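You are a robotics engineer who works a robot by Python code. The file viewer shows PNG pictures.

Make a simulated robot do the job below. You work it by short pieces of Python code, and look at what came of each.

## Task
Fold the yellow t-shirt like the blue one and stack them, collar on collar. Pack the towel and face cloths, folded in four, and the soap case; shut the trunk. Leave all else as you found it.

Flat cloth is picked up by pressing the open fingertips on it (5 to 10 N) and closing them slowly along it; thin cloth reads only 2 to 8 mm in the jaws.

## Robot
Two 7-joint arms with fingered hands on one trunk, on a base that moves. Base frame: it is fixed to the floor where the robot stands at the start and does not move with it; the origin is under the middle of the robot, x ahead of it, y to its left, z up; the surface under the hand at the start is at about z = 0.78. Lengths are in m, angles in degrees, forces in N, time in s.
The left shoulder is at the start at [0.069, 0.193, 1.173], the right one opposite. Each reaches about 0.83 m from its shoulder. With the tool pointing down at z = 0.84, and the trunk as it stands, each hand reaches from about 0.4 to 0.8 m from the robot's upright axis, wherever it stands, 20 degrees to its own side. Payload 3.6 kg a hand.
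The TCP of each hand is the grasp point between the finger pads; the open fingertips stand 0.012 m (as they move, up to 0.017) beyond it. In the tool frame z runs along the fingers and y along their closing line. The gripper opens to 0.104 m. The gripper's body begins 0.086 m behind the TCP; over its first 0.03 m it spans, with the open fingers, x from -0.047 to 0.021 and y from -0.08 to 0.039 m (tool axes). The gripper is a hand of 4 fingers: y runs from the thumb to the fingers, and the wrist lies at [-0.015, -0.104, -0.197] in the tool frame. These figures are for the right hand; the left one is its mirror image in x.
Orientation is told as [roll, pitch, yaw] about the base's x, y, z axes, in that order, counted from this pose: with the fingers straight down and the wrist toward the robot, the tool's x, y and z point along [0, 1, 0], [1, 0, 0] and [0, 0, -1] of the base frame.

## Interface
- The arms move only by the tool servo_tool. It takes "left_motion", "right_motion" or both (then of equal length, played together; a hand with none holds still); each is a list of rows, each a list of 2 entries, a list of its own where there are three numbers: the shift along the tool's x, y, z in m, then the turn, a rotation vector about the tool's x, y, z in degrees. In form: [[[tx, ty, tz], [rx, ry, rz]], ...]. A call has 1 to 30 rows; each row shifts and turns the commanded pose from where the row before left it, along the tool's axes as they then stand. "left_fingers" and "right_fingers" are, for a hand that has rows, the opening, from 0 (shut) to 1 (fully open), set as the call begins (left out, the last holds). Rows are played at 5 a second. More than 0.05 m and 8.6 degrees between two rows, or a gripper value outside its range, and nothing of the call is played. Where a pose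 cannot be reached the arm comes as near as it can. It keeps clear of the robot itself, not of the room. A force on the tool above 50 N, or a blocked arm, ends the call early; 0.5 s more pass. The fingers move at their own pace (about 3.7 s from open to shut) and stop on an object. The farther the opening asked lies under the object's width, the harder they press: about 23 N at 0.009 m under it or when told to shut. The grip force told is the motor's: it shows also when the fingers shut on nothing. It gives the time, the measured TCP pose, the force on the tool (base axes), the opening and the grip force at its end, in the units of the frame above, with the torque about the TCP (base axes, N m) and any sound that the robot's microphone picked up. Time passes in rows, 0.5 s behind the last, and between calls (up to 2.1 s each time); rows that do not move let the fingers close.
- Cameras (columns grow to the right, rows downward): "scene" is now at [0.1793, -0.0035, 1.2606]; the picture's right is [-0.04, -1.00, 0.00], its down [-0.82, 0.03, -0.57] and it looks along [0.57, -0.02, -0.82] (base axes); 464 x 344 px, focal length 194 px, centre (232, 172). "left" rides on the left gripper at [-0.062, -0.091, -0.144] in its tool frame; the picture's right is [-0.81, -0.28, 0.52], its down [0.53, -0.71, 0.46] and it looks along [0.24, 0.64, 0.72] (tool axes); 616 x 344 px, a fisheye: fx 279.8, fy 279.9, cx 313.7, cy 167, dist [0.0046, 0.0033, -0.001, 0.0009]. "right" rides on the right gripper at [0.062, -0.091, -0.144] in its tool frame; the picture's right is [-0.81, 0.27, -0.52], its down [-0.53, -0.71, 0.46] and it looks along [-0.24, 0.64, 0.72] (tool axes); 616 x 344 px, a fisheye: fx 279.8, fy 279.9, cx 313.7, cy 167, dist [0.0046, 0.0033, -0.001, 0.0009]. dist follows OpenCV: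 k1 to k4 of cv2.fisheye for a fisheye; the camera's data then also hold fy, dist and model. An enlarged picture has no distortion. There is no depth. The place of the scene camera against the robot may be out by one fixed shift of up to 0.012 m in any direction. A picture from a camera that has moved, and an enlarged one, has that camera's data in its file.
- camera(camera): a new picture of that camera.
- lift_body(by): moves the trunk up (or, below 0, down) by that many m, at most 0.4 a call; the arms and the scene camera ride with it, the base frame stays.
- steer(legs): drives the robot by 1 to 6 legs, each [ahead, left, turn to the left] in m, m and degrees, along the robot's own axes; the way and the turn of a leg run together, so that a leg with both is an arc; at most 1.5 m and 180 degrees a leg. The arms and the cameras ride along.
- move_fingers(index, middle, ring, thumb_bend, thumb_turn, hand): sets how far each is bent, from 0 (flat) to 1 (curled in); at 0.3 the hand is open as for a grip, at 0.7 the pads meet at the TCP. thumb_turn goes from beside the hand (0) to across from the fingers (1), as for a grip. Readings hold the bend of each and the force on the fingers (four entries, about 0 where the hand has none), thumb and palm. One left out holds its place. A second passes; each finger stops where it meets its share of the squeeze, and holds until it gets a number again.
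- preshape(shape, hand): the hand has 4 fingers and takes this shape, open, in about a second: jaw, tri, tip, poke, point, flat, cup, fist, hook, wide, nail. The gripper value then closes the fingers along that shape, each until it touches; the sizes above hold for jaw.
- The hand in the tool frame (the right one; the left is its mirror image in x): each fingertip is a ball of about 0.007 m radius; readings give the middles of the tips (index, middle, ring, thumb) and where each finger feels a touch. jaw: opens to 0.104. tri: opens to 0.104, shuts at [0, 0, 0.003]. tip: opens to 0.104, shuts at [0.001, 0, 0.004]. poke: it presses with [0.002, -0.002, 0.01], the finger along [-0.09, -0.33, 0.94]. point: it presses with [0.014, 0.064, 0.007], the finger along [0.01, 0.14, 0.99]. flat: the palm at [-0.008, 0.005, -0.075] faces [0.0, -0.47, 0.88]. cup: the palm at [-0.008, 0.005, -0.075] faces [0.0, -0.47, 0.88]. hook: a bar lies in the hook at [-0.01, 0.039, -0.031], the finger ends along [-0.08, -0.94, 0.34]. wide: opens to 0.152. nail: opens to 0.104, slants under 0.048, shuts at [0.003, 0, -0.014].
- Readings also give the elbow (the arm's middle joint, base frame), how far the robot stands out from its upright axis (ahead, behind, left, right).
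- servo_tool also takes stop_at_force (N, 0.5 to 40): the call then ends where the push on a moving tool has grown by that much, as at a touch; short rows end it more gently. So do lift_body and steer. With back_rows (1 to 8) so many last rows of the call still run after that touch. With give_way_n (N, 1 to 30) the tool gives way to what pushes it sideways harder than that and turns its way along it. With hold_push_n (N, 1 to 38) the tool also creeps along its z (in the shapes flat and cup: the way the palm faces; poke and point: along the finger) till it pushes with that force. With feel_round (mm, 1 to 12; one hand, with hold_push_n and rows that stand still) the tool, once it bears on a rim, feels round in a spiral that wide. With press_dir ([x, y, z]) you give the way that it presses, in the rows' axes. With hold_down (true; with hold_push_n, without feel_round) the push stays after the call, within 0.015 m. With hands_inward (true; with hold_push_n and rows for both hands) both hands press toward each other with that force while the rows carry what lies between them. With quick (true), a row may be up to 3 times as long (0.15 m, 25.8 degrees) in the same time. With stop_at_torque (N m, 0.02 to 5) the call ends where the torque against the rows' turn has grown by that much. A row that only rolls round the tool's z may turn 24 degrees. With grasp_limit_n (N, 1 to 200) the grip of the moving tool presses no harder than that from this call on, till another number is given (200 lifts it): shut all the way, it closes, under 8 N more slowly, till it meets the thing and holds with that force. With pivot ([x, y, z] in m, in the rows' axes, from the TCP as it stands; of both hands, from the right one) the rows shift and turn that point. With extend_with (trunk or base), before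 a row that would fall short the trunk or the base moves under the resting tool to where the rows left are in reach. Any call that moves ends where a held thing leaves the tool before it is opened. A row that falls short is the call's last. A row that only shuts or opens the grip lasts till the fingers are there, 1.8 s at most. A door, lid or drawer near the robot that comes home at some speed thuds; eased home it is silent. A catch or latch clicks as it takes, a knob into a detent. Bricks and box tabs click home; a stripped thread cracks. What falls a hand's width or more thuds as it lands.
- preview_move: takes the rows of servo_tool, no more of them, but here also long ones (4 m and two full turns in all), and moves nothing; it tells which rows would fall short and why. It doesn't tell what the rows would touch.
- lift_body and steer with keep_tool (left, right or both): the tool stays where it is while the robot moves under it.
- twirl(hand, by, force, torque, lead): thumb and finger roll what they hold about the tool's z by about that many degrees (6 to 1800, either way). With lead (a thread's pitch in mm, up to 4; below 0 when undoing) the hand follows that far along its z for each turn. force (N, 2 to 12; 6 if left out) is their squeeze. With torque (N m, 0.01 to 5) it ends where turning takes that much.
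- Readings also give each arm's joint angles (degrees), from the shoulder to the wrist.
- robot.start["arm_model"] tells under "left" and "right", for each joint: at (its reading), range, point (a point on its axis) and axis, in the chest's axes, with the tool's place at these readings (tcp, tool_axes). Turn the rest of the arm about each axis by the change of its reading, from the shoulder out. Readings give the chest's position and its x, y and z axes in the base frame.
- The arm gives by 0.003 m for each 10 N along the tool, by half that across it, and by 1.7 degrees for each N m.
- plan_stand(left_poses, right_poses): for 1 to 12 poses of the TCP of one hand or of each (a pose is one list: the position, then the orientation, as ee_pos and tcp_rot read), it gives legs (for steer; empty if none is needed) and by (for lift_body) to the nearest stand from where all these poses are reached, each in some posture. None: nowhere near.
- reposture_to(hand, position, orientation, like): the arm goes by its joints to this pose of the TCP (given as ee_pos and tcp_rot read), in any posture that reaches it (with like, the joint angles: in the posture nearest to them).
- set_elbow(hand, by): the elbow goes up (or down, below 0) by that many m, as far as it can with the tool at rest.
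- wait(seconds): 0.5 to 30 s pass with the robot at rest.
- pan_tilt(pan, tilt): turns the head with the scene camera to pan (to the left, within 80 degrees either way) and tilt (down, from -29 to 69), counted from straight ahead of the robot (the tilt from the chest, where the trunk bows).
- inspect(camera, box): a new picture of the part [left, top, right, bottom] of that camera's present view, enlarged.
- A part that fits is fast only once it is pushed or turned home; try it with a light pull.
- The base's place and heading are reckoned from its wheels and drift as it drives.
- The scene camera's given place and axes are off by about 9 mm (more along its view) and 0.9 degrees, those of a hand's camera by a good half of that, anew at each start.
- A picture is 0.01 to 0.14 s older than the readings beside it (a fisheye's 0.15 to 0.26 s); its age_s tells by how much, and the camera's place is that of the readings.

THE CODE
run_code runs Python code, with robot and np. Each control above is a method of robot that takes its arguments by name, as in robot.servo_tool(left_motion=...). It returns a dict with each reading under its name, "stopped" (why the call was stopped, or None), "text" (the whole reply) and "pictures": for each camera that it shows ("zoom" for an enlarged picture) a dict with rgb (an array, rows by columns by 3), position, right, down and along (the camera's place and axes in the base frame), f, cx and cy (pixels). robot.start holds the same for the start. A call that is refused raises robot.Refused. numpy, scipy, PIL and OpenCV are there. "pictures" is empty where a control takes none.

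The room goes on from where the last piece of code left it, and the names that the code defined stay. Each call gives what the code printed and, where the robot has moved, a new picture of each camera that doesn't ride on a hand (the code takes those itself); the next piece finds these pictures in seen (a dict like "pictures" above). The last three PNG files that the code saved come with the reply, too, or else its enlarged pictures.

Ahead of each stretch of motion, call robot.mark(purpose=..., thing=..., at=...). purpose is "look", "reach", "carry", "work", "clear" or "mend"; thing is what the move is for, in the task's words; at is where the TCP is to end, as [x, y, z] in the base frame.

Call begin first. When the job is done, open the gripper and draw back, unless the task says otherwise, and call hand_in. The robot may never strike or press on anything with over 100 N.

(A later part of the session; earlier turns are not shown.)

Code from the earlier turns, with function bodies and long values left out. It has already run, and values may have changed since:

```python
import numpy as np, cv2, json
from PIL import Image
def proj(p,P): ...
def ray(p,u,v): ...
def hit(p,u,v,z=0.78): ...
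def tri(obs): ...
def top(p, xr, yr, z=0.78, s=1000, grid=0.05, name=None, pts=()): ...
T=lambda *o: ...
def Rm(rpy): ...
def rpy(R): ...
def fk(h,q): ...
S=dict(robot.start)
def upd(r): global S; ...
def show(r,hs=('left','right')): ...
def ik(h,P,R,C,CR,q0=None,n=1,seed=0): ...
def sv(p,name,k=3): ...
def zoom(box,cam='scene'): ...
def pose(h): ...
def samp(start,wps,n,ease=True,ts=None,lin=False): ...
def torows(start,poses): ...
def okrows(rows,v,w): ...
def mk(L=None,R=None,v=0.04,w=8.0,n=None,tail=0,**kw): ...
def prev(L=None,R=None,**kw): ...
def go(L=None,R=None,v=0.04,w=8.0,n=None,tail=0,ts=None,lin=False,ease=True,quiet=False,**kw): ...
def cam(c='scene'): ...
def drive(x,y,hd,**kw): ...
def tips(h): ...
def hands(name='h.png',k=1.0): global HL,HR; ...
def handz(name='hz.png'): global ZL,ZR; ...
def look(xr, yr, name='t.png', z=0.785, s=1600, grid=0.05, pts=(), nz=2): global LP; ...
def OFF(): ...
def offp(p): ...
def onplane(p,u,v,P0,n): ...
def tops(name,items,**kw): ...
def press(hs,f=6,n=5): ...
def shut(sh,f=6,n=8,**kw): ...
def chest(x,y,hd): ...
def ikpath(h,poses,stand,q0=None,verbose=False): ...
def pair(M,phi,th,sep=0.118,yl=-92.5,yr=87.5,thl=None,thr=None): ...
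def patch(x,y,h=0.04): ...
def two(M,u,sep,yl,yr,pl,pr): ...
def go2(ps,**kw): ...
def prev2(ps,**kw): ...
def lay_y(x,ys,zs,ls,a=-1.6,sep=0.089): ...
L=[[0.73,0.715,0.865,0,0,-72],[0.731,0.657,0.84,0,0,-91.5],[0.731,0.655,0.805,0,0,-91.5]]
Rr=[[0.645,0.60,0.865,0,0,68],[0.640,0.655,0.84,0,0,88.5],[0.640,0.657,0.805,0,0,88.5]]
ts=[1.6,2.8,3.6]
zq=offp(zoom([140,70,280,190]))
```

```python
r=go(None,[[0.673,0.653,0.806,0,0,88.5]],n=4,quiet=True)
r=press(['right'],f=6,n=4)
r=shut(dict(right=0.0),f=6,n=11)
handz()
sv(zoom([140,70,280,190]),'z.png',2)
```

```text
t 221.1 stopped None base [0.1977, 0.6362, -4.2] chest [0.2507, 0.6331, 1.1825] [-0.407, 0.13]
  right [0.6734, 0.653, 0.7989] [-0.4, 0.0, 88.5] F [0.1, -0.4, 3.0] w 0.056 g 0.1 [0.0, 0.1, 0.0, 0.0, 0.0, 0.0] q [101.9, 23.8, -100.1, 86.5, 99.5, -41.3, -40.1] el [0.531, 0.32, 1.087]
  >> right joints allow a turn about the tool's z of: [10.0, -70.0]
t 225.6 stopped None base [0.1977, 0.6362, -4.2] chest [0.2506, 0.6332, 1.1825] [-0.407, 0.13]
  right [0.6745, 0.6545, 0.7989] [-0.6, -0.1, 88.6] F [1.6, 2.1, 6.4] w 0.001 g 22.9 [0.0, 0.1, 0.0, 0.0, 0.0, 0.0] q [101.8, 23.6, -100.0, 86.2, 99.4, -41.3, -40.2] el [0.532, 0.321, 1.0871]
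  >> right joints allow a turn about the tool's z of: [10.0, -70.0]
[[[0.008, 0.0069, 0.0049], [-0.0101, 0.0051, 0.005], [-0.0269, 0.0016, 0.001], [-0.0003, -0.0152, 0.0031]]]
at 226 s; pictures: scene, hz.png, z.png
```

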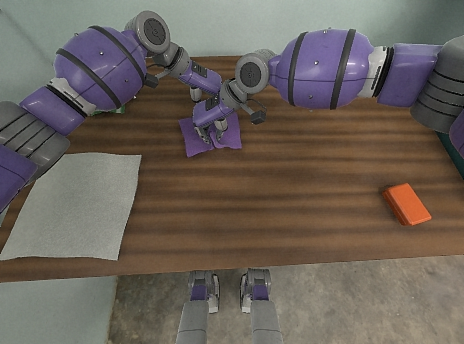

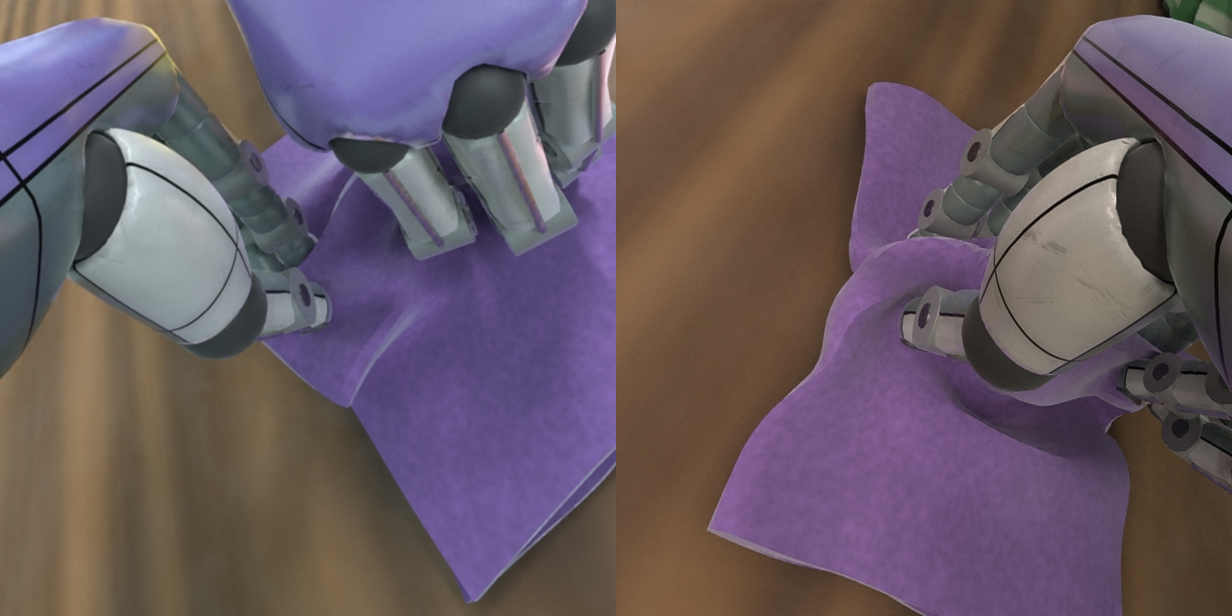

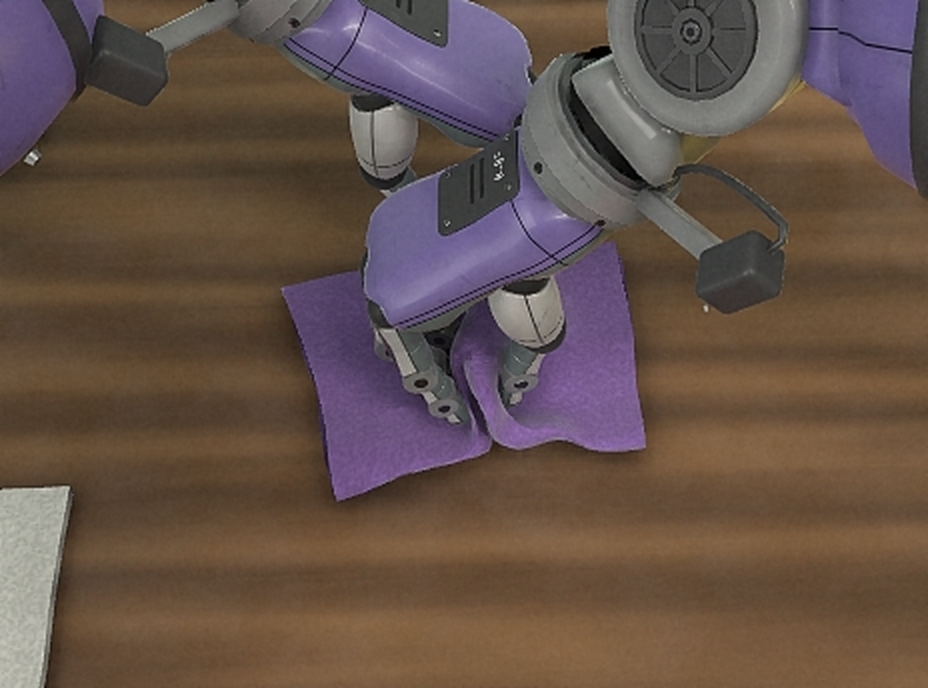

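```python
robot.mark(purpose="carry", thing="purple face cloth", at=[0.69,0.62,1.055])
L=[[0.758,0.655,0.87,0,0,-91.5],[0.745,0.65,0.96,0,0,-92],[0.70,0.615,1.055,0,-3,-94]]
Rr=[[0.674,0.655,0.856,0,0,88.5],[0.661,0.651,0.946,0,0,88],[0.616,0.621,1.041,0,3,86]]
prev(L,Rr,v=0.025)
r=go(L,Rr,v=0.025)
hands()
sv(zoom([150,20,310,170]),'z.png',2)
```

```text
14 rows: every row is in reach
left fingertips at the last pose, as now bent (base frame): [[0.693, 0.611, 1.05], [0.709, 0.61, 1.051], [0.728, 0.613, 1.053], [0.699, 0.629, 1.051]]
right fingertips at the last pose, as now bent (base frame): [[0.609, 0.627, 1.033], [0.627, 0.624, 1.033], [0.643, 0.619, 1.037], [0.615, 0.605, 1.036]]
t 229.0 stopped None base [0.1977, 0.6362, -4.2] chest [0.2509, 0.6333, 1.1832] [-0.407, 0.13]
  left [0.7004, 0.6154, 1.0546] [0.0, -3.3, -93.8] F [-0.2, -0.1, -0.1] w 0.0 g 23.6 [0.1, 0.1, 0.0, 0.1, 0.0, 0.0] q [99.5, 27.5, -49.3, 92.8, 94.7, -87.1, -29.5] el [0.569, 0.928, 1.102]
  right [0.6163, 0.6204, 1.0387] [0.3, 3.1, 85.9] F [0.1, 0.2, 0.0] w 0.0 g 23.4 [0.1, 0.0, 0.0, 0.1, 0.0, 0.0] q [127.9, 36.0, -89.7, 111.5, 109.4, -60.0, -16.4] el [0.508, 0.262, 1.222]
  >> left joints allow a turn about the tool's z of: [130.0, -80.0]
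  >> right joints allow a turn about the tool's z of: [140.0, -70.0]
at 230 s; pictures: scene, h.png, z.png
```

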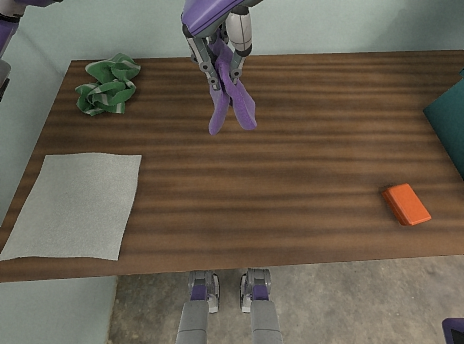

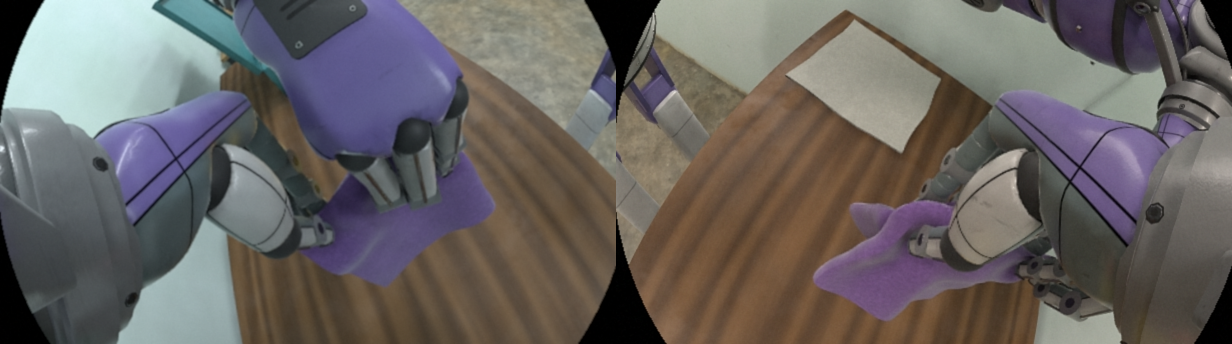

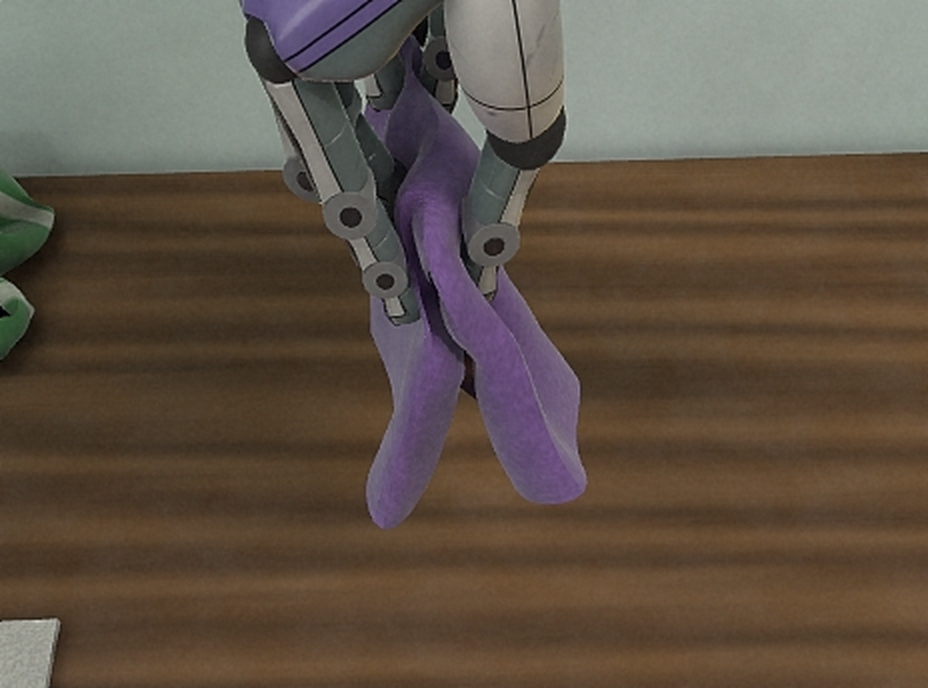

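```python
robot.mark(purpose="carry", thing="purple face cloth", at=[0.52,-0.40,1.055])
r=drive(0.02,-0.41,-1.8)
_=look((0.36,0.78),(-0.58,-0.15),z=0.786,s=1800,grid=0.02)
p=offp(cam()); sv(p,'s.png',2)
```

```text
t 239.4 stopped None base [0.0251, -0.4084, -1.1] chest [0.0744, -0.4116, 1.1832] [-0.407, 0.129]
  left [0.524, -0.4056, 1.0547] [0.0, -3.3, -90.8] F [-0.3, -0.1, -0.1] w 0.0 g 22.7 [0.0, 0.1, 0.1, 0.1, 0.1, 0.0] q [99.5, 27.5, -49.3, 92.8, 94.7, -87.1, -29.4] el [0.376, -0.1, 1.102]
  right [0.4401, -0.4055, 1.0384] [0.3, 3.0, 89.0] F [0.1, 0.6, -0.2] w 0.0 g 23.0 [0.0, 0.1, 0.1, 0.0, 0.0, 0.0] q [127.9, 36.0, -89.7, 111.5, 109.4, -60.0, -16.5] el [0.351, -0.769, 1.222]
at 240 s; pictures: scene, t.png, s.png
```

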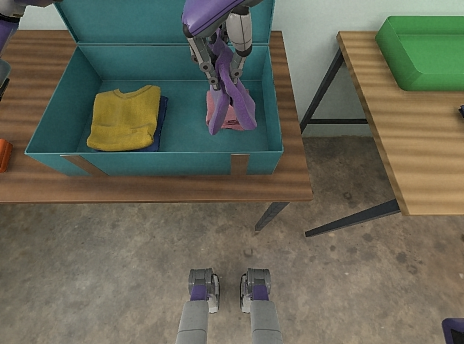

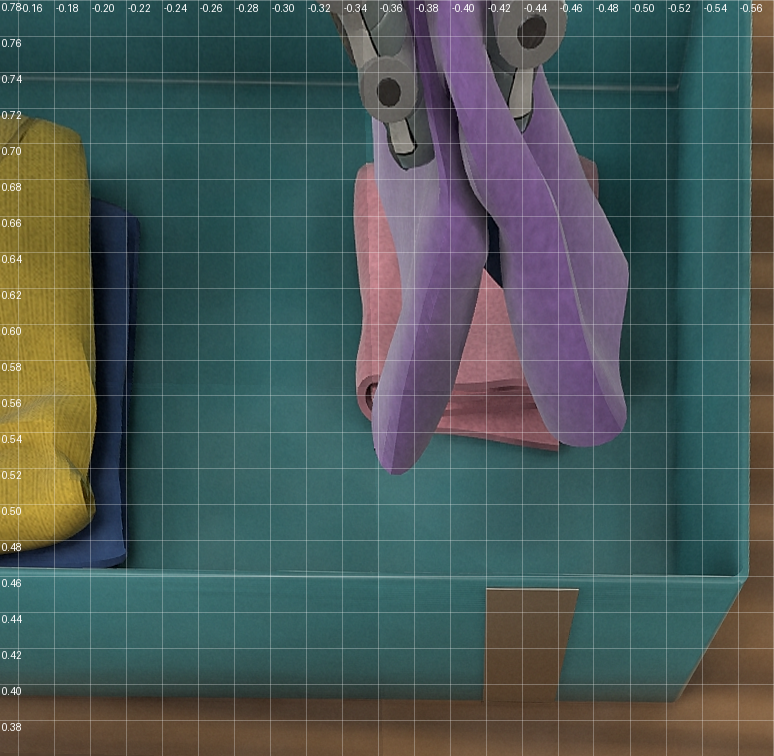

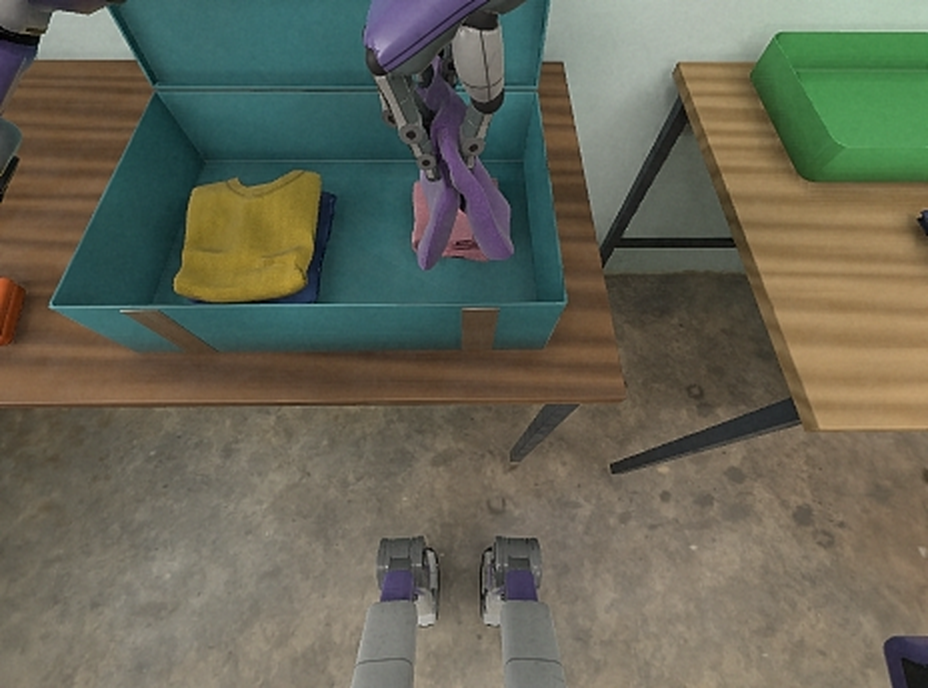

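```python
ys=[-0.45,-0.484,-0.487,-0.45,-0.41,-0.372]; zs=[1.0,0.94,0.912,0.893,0.853,0.818]; ls=[3,4,6,10,13,14]
dy=[0,0,0,0.003,0.009,0.016]; dz=[0.016,0.016,0.016,0.014,0.008,0.0]
L=[[0.521,y,z,0,-l,-91] for y,z,l in zip(ys,zs,ls)]
Rr=[[0.437,y-a,z-b,0,l,89] for y,z,l,a,b in zip(ys,zs,ls,dy,dz)]
prev(L,Rr,v=0.022)
robot.mark(purpose="carry", thing="purple face cloth", at=L[-1][:3])
r=go(L,Rr,v=0.022)
handz()
sv(zoom([170,80,300,180]),'z.png',2)
```

```text
22 rows: every row is in reach
left fingertips at the last pose, as now bent (base frame): [[0.514, -0.377, 0.814], [0.53, -0.377, 0.814], [0.549, -0.372, 0.817], [0.519, -0.36, 0.812]]
right fingertips at the last pose, as now bent (base frame): [[0.431, -0.384, 0.812], [0.45, -0.387, 0.812], [0.464, -0.389, 0.817], [0.438, -0.405, 0.819]]
t 245.0 stopped None base [0.0251, -0.4084, -1.1] chest [0.0745, -0.4114, 1.183] [-0.407, 0.129]
  left [0.5206, -0.3725, 0.8186] [-0.4, -14.3, -91.0] F [-2.2, -2.7, 1.9] w 0.0 g 22.9 [0.0, 0.0, 0.0, 0.1, 0.1, 0.0] q [69.5, 33.5, -49.3, 84.8, 95.2, -66.0, -62.9] el [0.294, -0.069, 0.983]
  right [0.4379, -0.3881, 0.8176] [0.3, 14.2, 89.1] F [2.6, 2.6, -0.6] w 0.0 g 23.2 [0.0, 0.0, 0.0, 0.0, 0.1, 0.1] q [109.1, 23.3, -105.3, 102.2, 82.4, -51.1, -10.6] el [0.38, -0.708, 1.122]
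  >> left joints allow a turn about the tool's z of: [130.0, -90.0]
  >> right joints allow a turn about the tool's z of: [140.0, -80.0]
at 245 s; pictures: scene, hz.png, z.png
```

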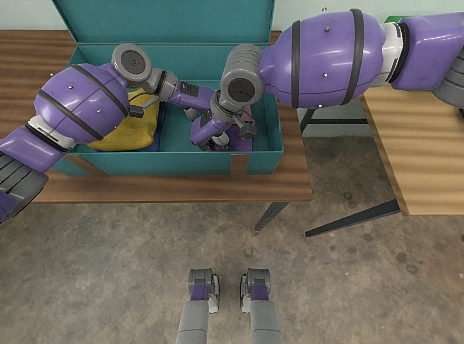

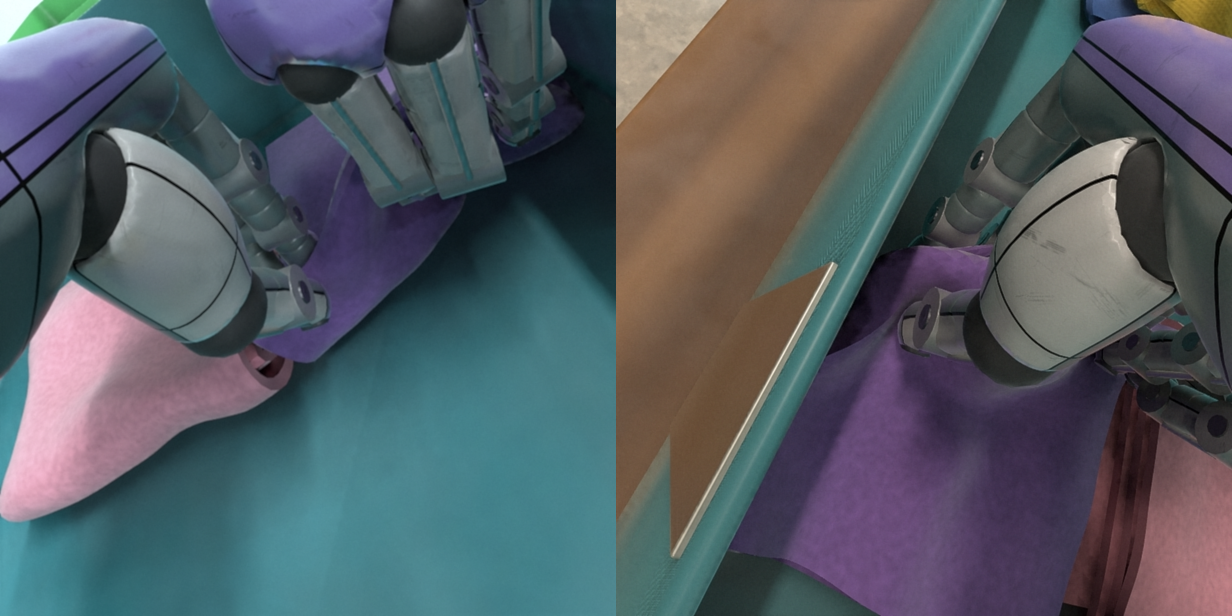

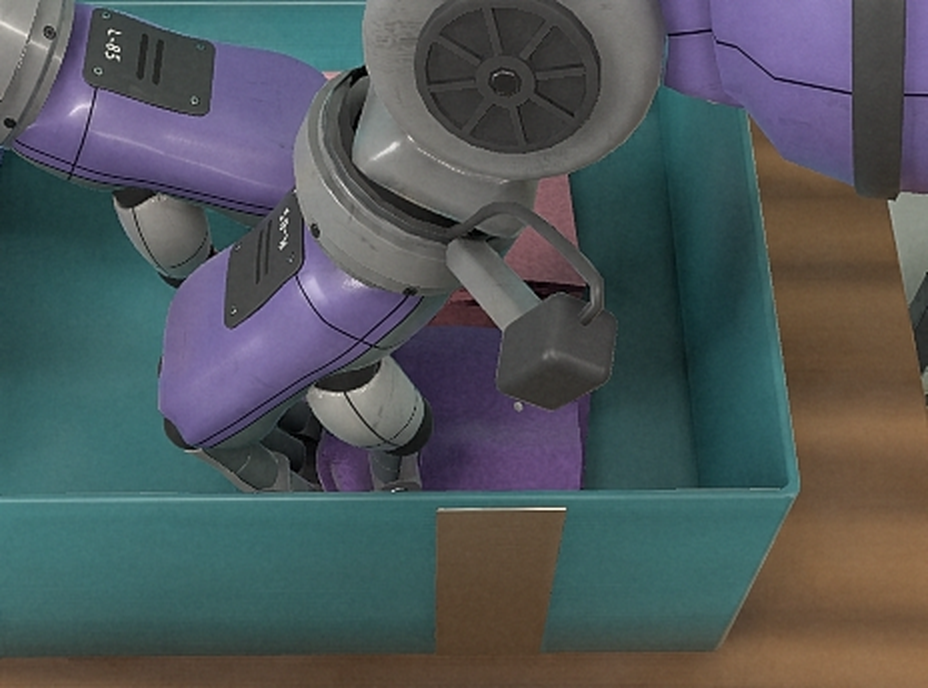

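```python
robot.mark(purpose="clear", thing="purple face cloth", at=[0.54,-0.25,0.955])
r=go([[0.521,-0.368,0.823,0,-14,-91]],[[0.438,-0.372,0.826,0,14,89]],n=6,left_fingers=0.32,right_fingers=0.38,quiet=True)
r=go([[0.521,-0.364,0.865,0,-12,-91],[0.53,-0.31,0.94,0,-5,-72],[0.54,-0.26,0.955,0,0,-40]],[[0.44,-0.362,0.87,0,12,89],[0.455,-0.42,0.945,0,5,70],[0.49,-0.58,0.955,0,0,35]],v=0.04,ts=[1,2.4,4.2])
hands()
_=look((0.38,0.75),(-0.55,-0.2),z=0.805,s=2300,grid=0.02)
tops('t2.png',[(HL,(0.38,0.72),(-0.55,-0.25)),(HR,(0.38,0.72),(-0.55,-0.25))],s=2000,grid=0.02,z=0.803)
```

```text
t 250.2 stopped None base [0.0251, -0.4084, -1.1] chest [0.0745, -0.4114, 1.1829] [-0.407, 0.129]
  left [0.5396, -0.26, 0.955] [-0.2, -0.2, -39.5] F [0.0, 0.2, 0.0] w 0.0339 g 0.1 [0.0, 0.0, 0.0, 0.0, 0.0, 0.0] q [80.0, 53.2, -46.2, 114.2, 67.3, -72.6, 11.4] el [0.274, 0.015, 1.065]
  right [0.4899, -0.5796, 0.9557] [0.2, 0.1, 34.9] F [-0.2, 0.4, 0.1] w 0.0395 g 0.1 [0.0, 0.0, 0.1, 0.1, 0.1, 0.0] q [118.4, 66.1, -95.0, 125.1, 70.6, -52.8, 29.5] el [0.237, -0.881, 1.173]
  >> left joints allow a turn about the tool's z of: [180.0, -150.0]
  >> right joints allow a turn about the tool's z of: [160.0, -200.0]
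at 250 s; pictures: scene, h.png, t.png, t2.png
```

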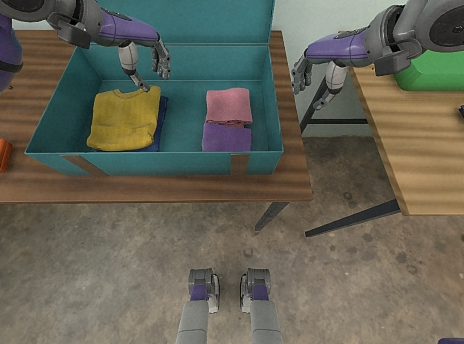

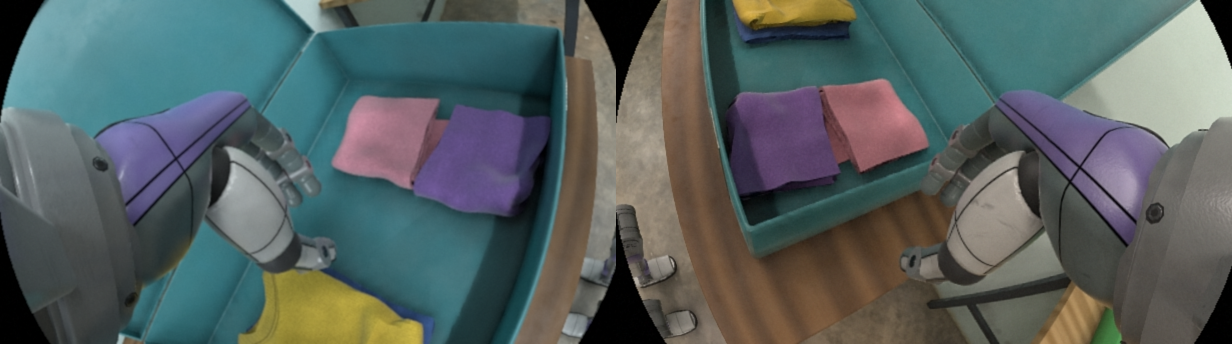

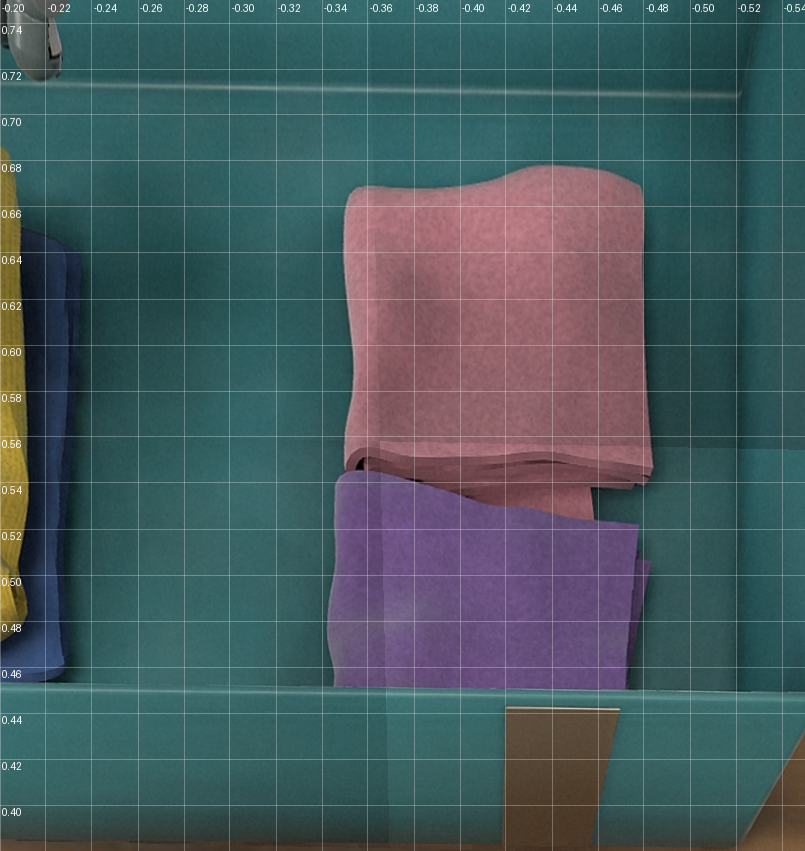

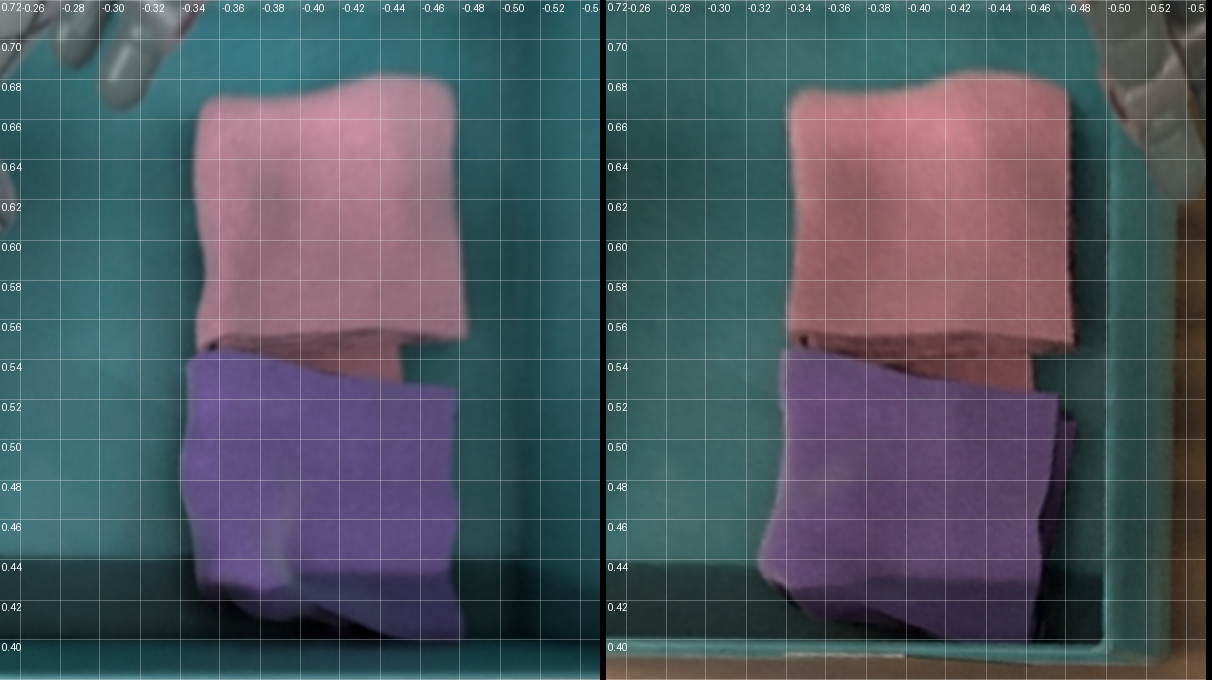

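```python
a_=zoom([400,85,570,230],'left'); b_=zoom([90,70,250,215],'right')
H=max(a_['rgb'].shape[0],b_['rgb'].shape[0])
im=np.hstack([np.pad(x['rgb'],((0,H-x['rgb'].shape[0]),(0,0),(0,0))) for x in (a_,b_)])
Image.fromarray(np.clip(im.astype(float)*1.5,0,255).astype(np.uint8)).save('hz.png')
```

```text
at 250 s; pictures: hz.png
```

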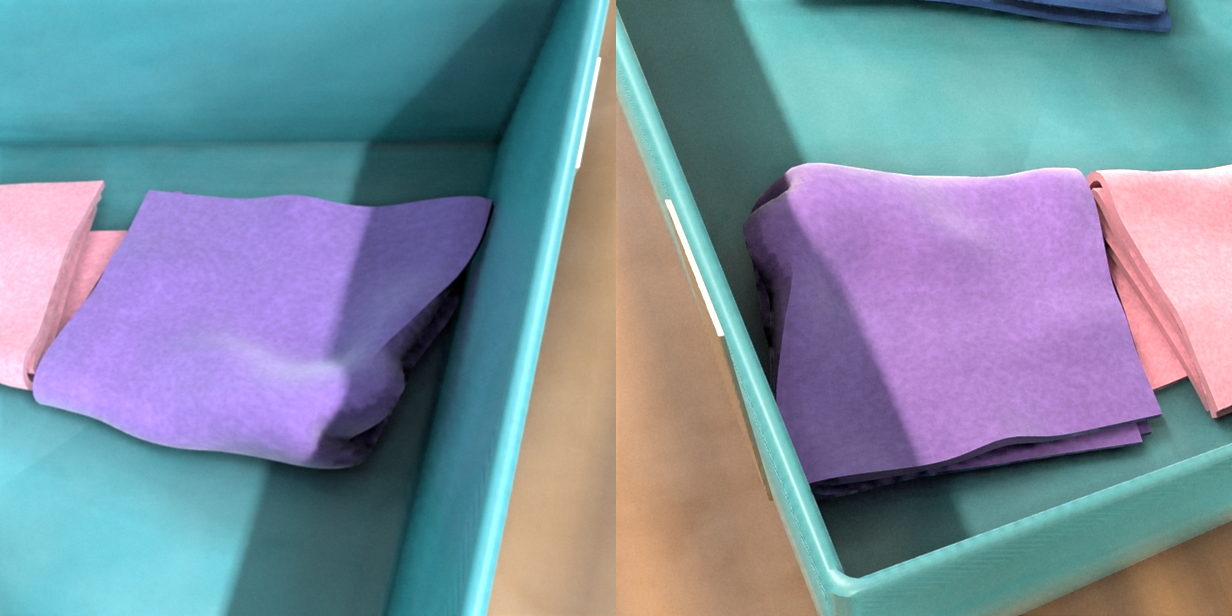

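```python
robot.mark(purpose="reach", thing="towel", at=[0.65,1.0,0.955])
r=drive(0.215,0.675,19)
print(S['stands out'])
p=cam(); uv,_=proj(offp(p),np.array([0.9,0.98,0.8])); print(uv)
zT=offp(zoom([uv[0]-45,uv[1]-33,uv[0]+45,uv[1]+34])); sv(zT,'z.png',2.5)
hands()
```

```text
t 259.6 stopped None base [0.2056, 0.6521, 20.8] chest [0.2552, 0.6663, 1.183] [-0.407, 0.129]
  left [0.6311, 0.9793, 0.955] [-0.2, -0.2, -17.9] F [0.4, 0.5, -0.1] w 0.0339 g 0.1 [0.0, 0.1, 0.1, 0.0, 0.0, 0.1] q [80.0, 53.1, -46.2, 114.2, 67.4, -72.6, 11.2] el [0.283, 1.136, 1.065]
  right [0.7035, 0.6639, 0.9559] [0.1, 0.1, 56.7] F [-0.3, 0.3, 0.1] w 0.0395 g 0.1 [0.0, 0.0, 0.1, 0.0, 0.0, 0.1] q [118.4, 66.0, -95.0, 125.1, 70.6, -52.9, 29.4] el [0.58, 0.291, 1.173]
[0.58, 0.26, 0.51, 0.53]
[211.0212  64.9959]
at 260 s; pictures: scene, z.png, h.png
```

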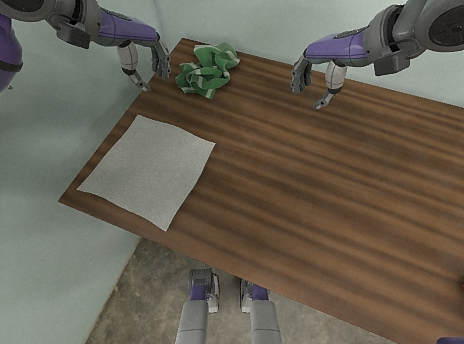

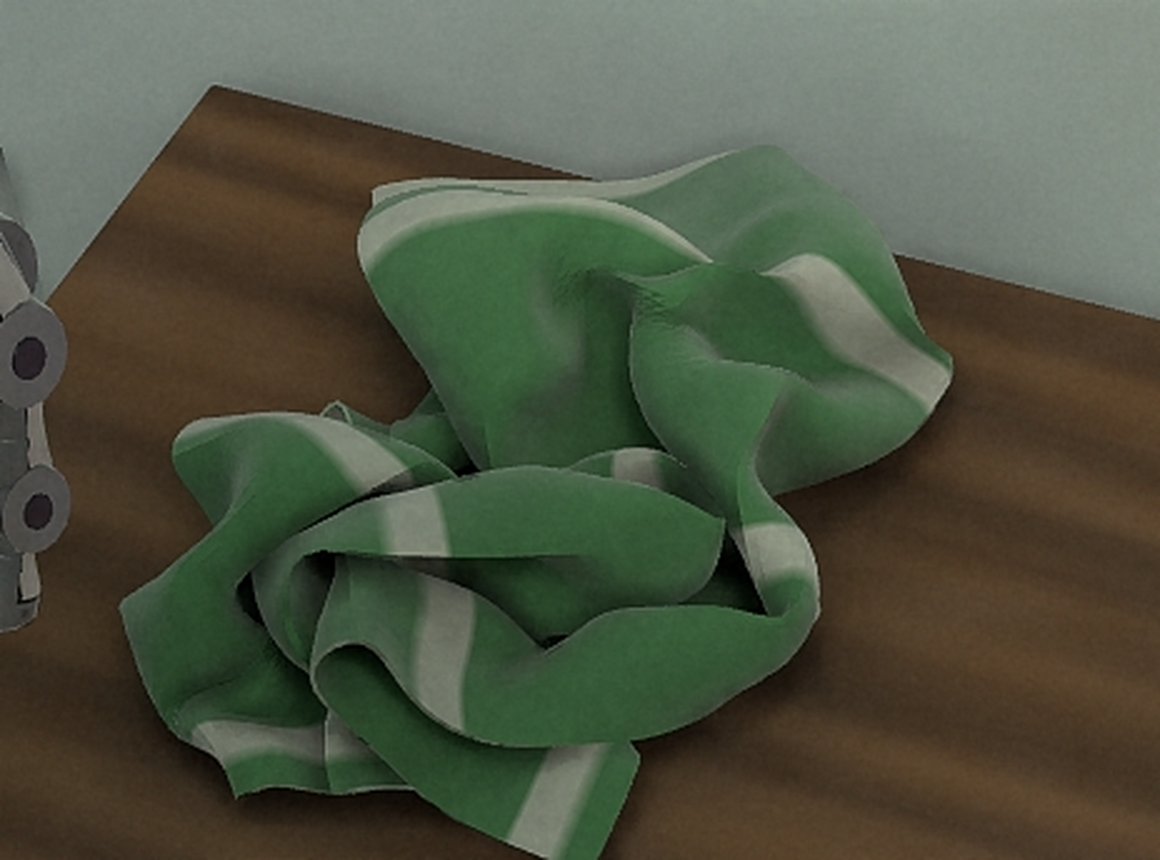

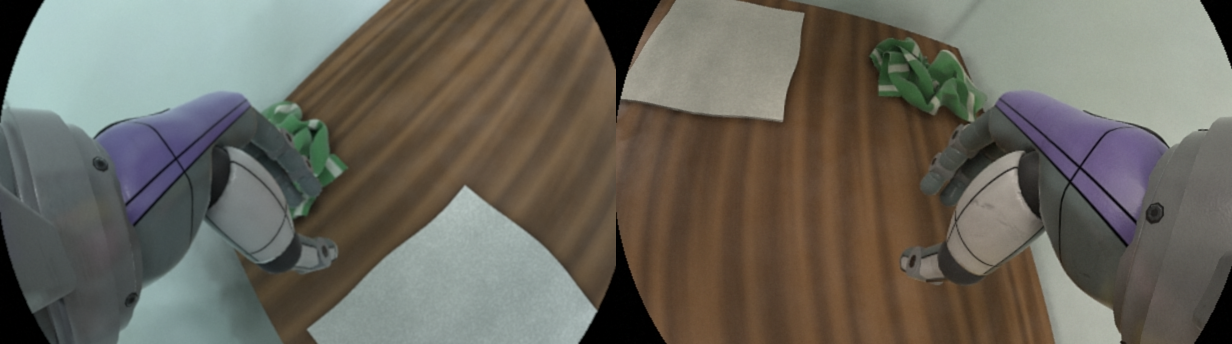

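```python
zT=offp(zoom([172,60,228,102])); 
zR=zoom([245,28,345,118],'right')
def bright(p,k,g=1.5):
    im=Image.fromarray(np.clip(p['rgb'].astype(float)*g,0,255).astype(np.uint8)); return im.resize((int(im.width*k),int(im.height*k)),Image.LANCZOS)
bright(zT,2.6).save('z.png'); bright(zR,1.8).save('z2.png')
tops('t2.png',[(zT,(0.76,0.92),(0.88,1.1)),(zR,(0.76,0.92),(0.88,1.1))],s=3000,grid=0.02,z=0.783)
```

```text
at 260 s; pictures: z.png, z2.png, t2.png
```

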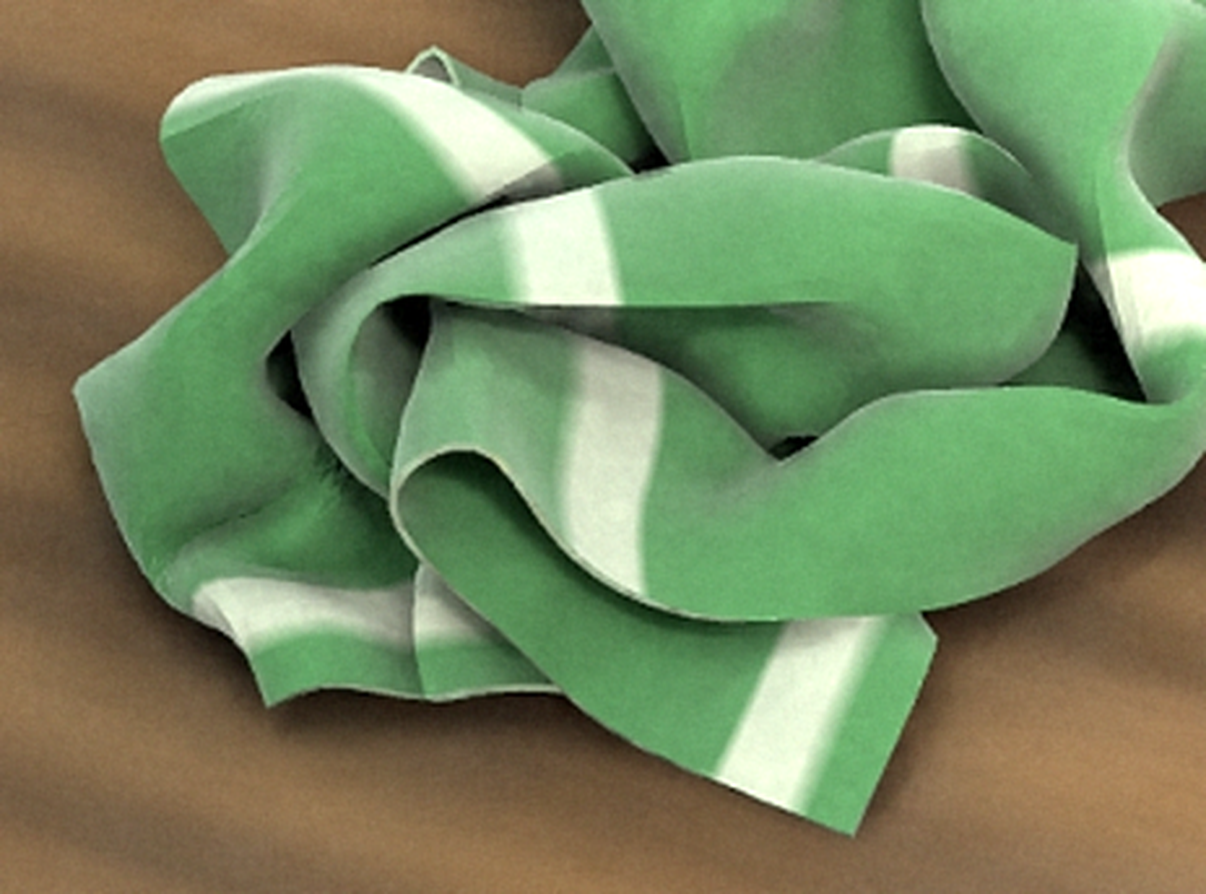

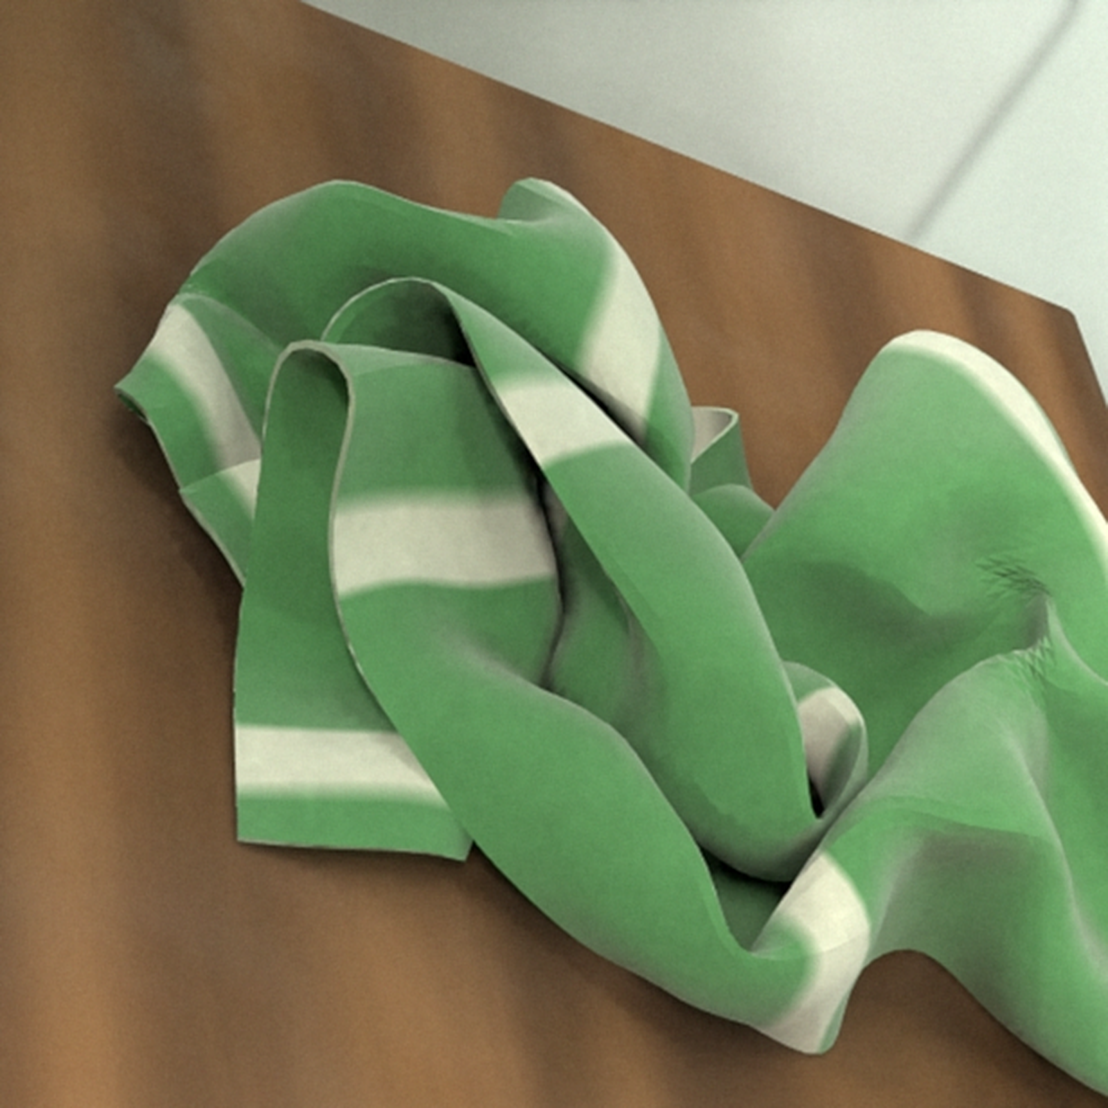

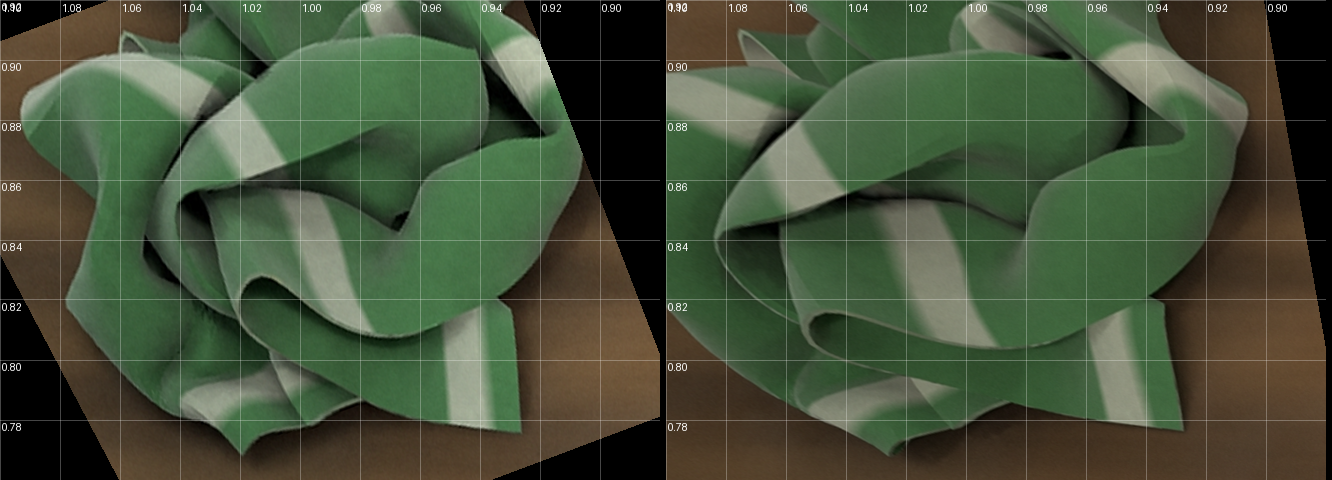

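```python
Rr=[[0.75,0.80,0.92,0,0,35],[0.787,0.935,0.865,0,0,8],[0.792,0.942,0.83,0,0,5]]
L=[[0.60,0.985,0.955,0,-2,-10],[0.56,0.985,0.955,0,-5,0],[0.55,0.985,0.955,0,-6,3]]
ts=[1.5,3,3.7]
prev(L,Rr,ts=ts)
st=tuple(S['robot x, y, heading'])
print(ikpath('right',[[0.79,0.94,0.80,0,0,5],[0.77,0.9,1.05,0,-15,8],[0.73,0.82,1.25,0,-40,15],[0.70,0.76,1.42,0,-65,20]],st,verbose=True))
print(ikpath('left',L,st,verbose=True))
```

```text
15 rows: every row is in reach
left fingertips at the last pose, as now bent (base frame): [[0.575, 0.98, 0.953], [0.574, 0.997, 0.953], [0.573, 1.013, 0.957], [0.526, 0.984, 0.949]]
right fingertips at the last pose, as now bent (base frame): [[0.818, 0.95, 0.826], [0.82, 0.933, 0.826], [0.822, 0.917, 0.83], [0.764, 0.94, 0.827]]
   right [0.79 0.94 0.8  0.   0.   5.  ] True [ 102.   -6. -101.   47.   46.  -65.   86.] [0.59 0.66 1.09] [0.69 0.92 1.  ]
   right [  0.77   0.9    1.05   0.   -15.     8.  ] True [123.  11. -89.  90.  43. -92.  89.] [0.64 0.58 1.2 ] [0.62 0.86 1.21]
   right [  0.73   0.82   1.25   0.   -40.    15.  ] True [ 140.   27.  -82.  118.   39. -101.   86.] [0.63 0.48 1.29] [0.53 0.75 1.33]
   right [  0.7    0.76   1.42   0.   -65.    20.  ] True [152.  38. -74. 124.  31. -93.  77.] [0.6  0.41 1.33] [0.5  0.67 1.41]
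++++
   left [  0.6    0.98   0.96   0.    -2.   -10.  ] True [ 75.  59. -44. 124.  61. -71.  24.] [0.25 1.15 1.07] [0.49 1.02 1.15]
   left [ 0.56  0.98  0.96  0.   -5.    0.  ] True [ 68.  67. -41. 136.  52. -71.  41.] [0.2  1.16 1.08] [0.44 1.   1.14]
   left [ 0.55  0.98  0.96  0.   -6.    3.  ] True [ 66.  69. -41. 139.  49. -71.  46.] [0.19 1.16 1.09] [0.42 0.99 1.14]
+++
at 260 s; pictures: scene
```

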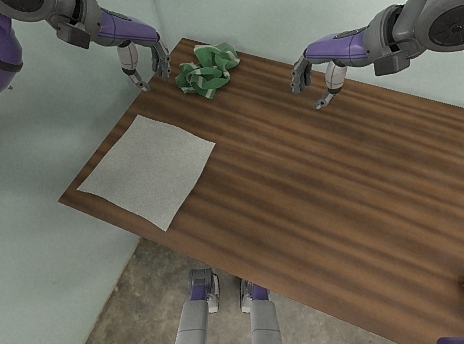

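```python
L=[[0.59,0.975,0.95,0,-2,-12],[0.555,0.97,0.94,0,-5,-6],[0.55,0.97,0.94,0,-6,-5]]
robot.mark(purpose="reach", thing="towel corner", at=[0.792,0.942,0.83])
r=go(L,Rr,ts=ts,right_fingers=0.21)
hands()
ZR=zoom([190,150,420,335],'right')
bright(ZR,1.5,1.2).save('z.png')
tops('t2.png',[(ZR,(0.75,0.86),(0.89,1.02),dict(pts=tips('right')))],s=5000,grid=0.01,z=0.782)
```

```text
t 263.1 stopped None base [0.2057, 0.6521, 20.8] chest [0.256, 0.6663, 1.182] [-0.407, 0.129]
  left [0.5511, 0.9694, 0.9399] [-0.1, -6.2, -4.9] F [0.1, 0.4, -0.3] w 0.0339 g 0.0 [0.1, 0.0, 0.0, 0.0, 0.0, 0.0] q [63.7, 69.9, -41.5, 138.2, 51.0, -63.9, 38.1] el [0.188, 1.153, 1.084]
  right [0.7925, 0.942, 0.8298] [-0.1, 0.1, 4.9] F [-0.3, -0.2, 0.6] w 0.022 g 0.0 [0.1, 0.0, 0.0, 0.0, 0.0, 0.1] q [101.9, -5.3, -92.3, 49.1, 41.2, -70.4, 81.7] el [0.597, 0.651, 1.087]
  >> left joints allow a turn about the tool's z of: [220.0, -110.0]
  >> right joints allow a turn about the tool's z of: [20.0, -80.0]
at 263 s; pictures: scene, h.png, z.png, t2.png
```

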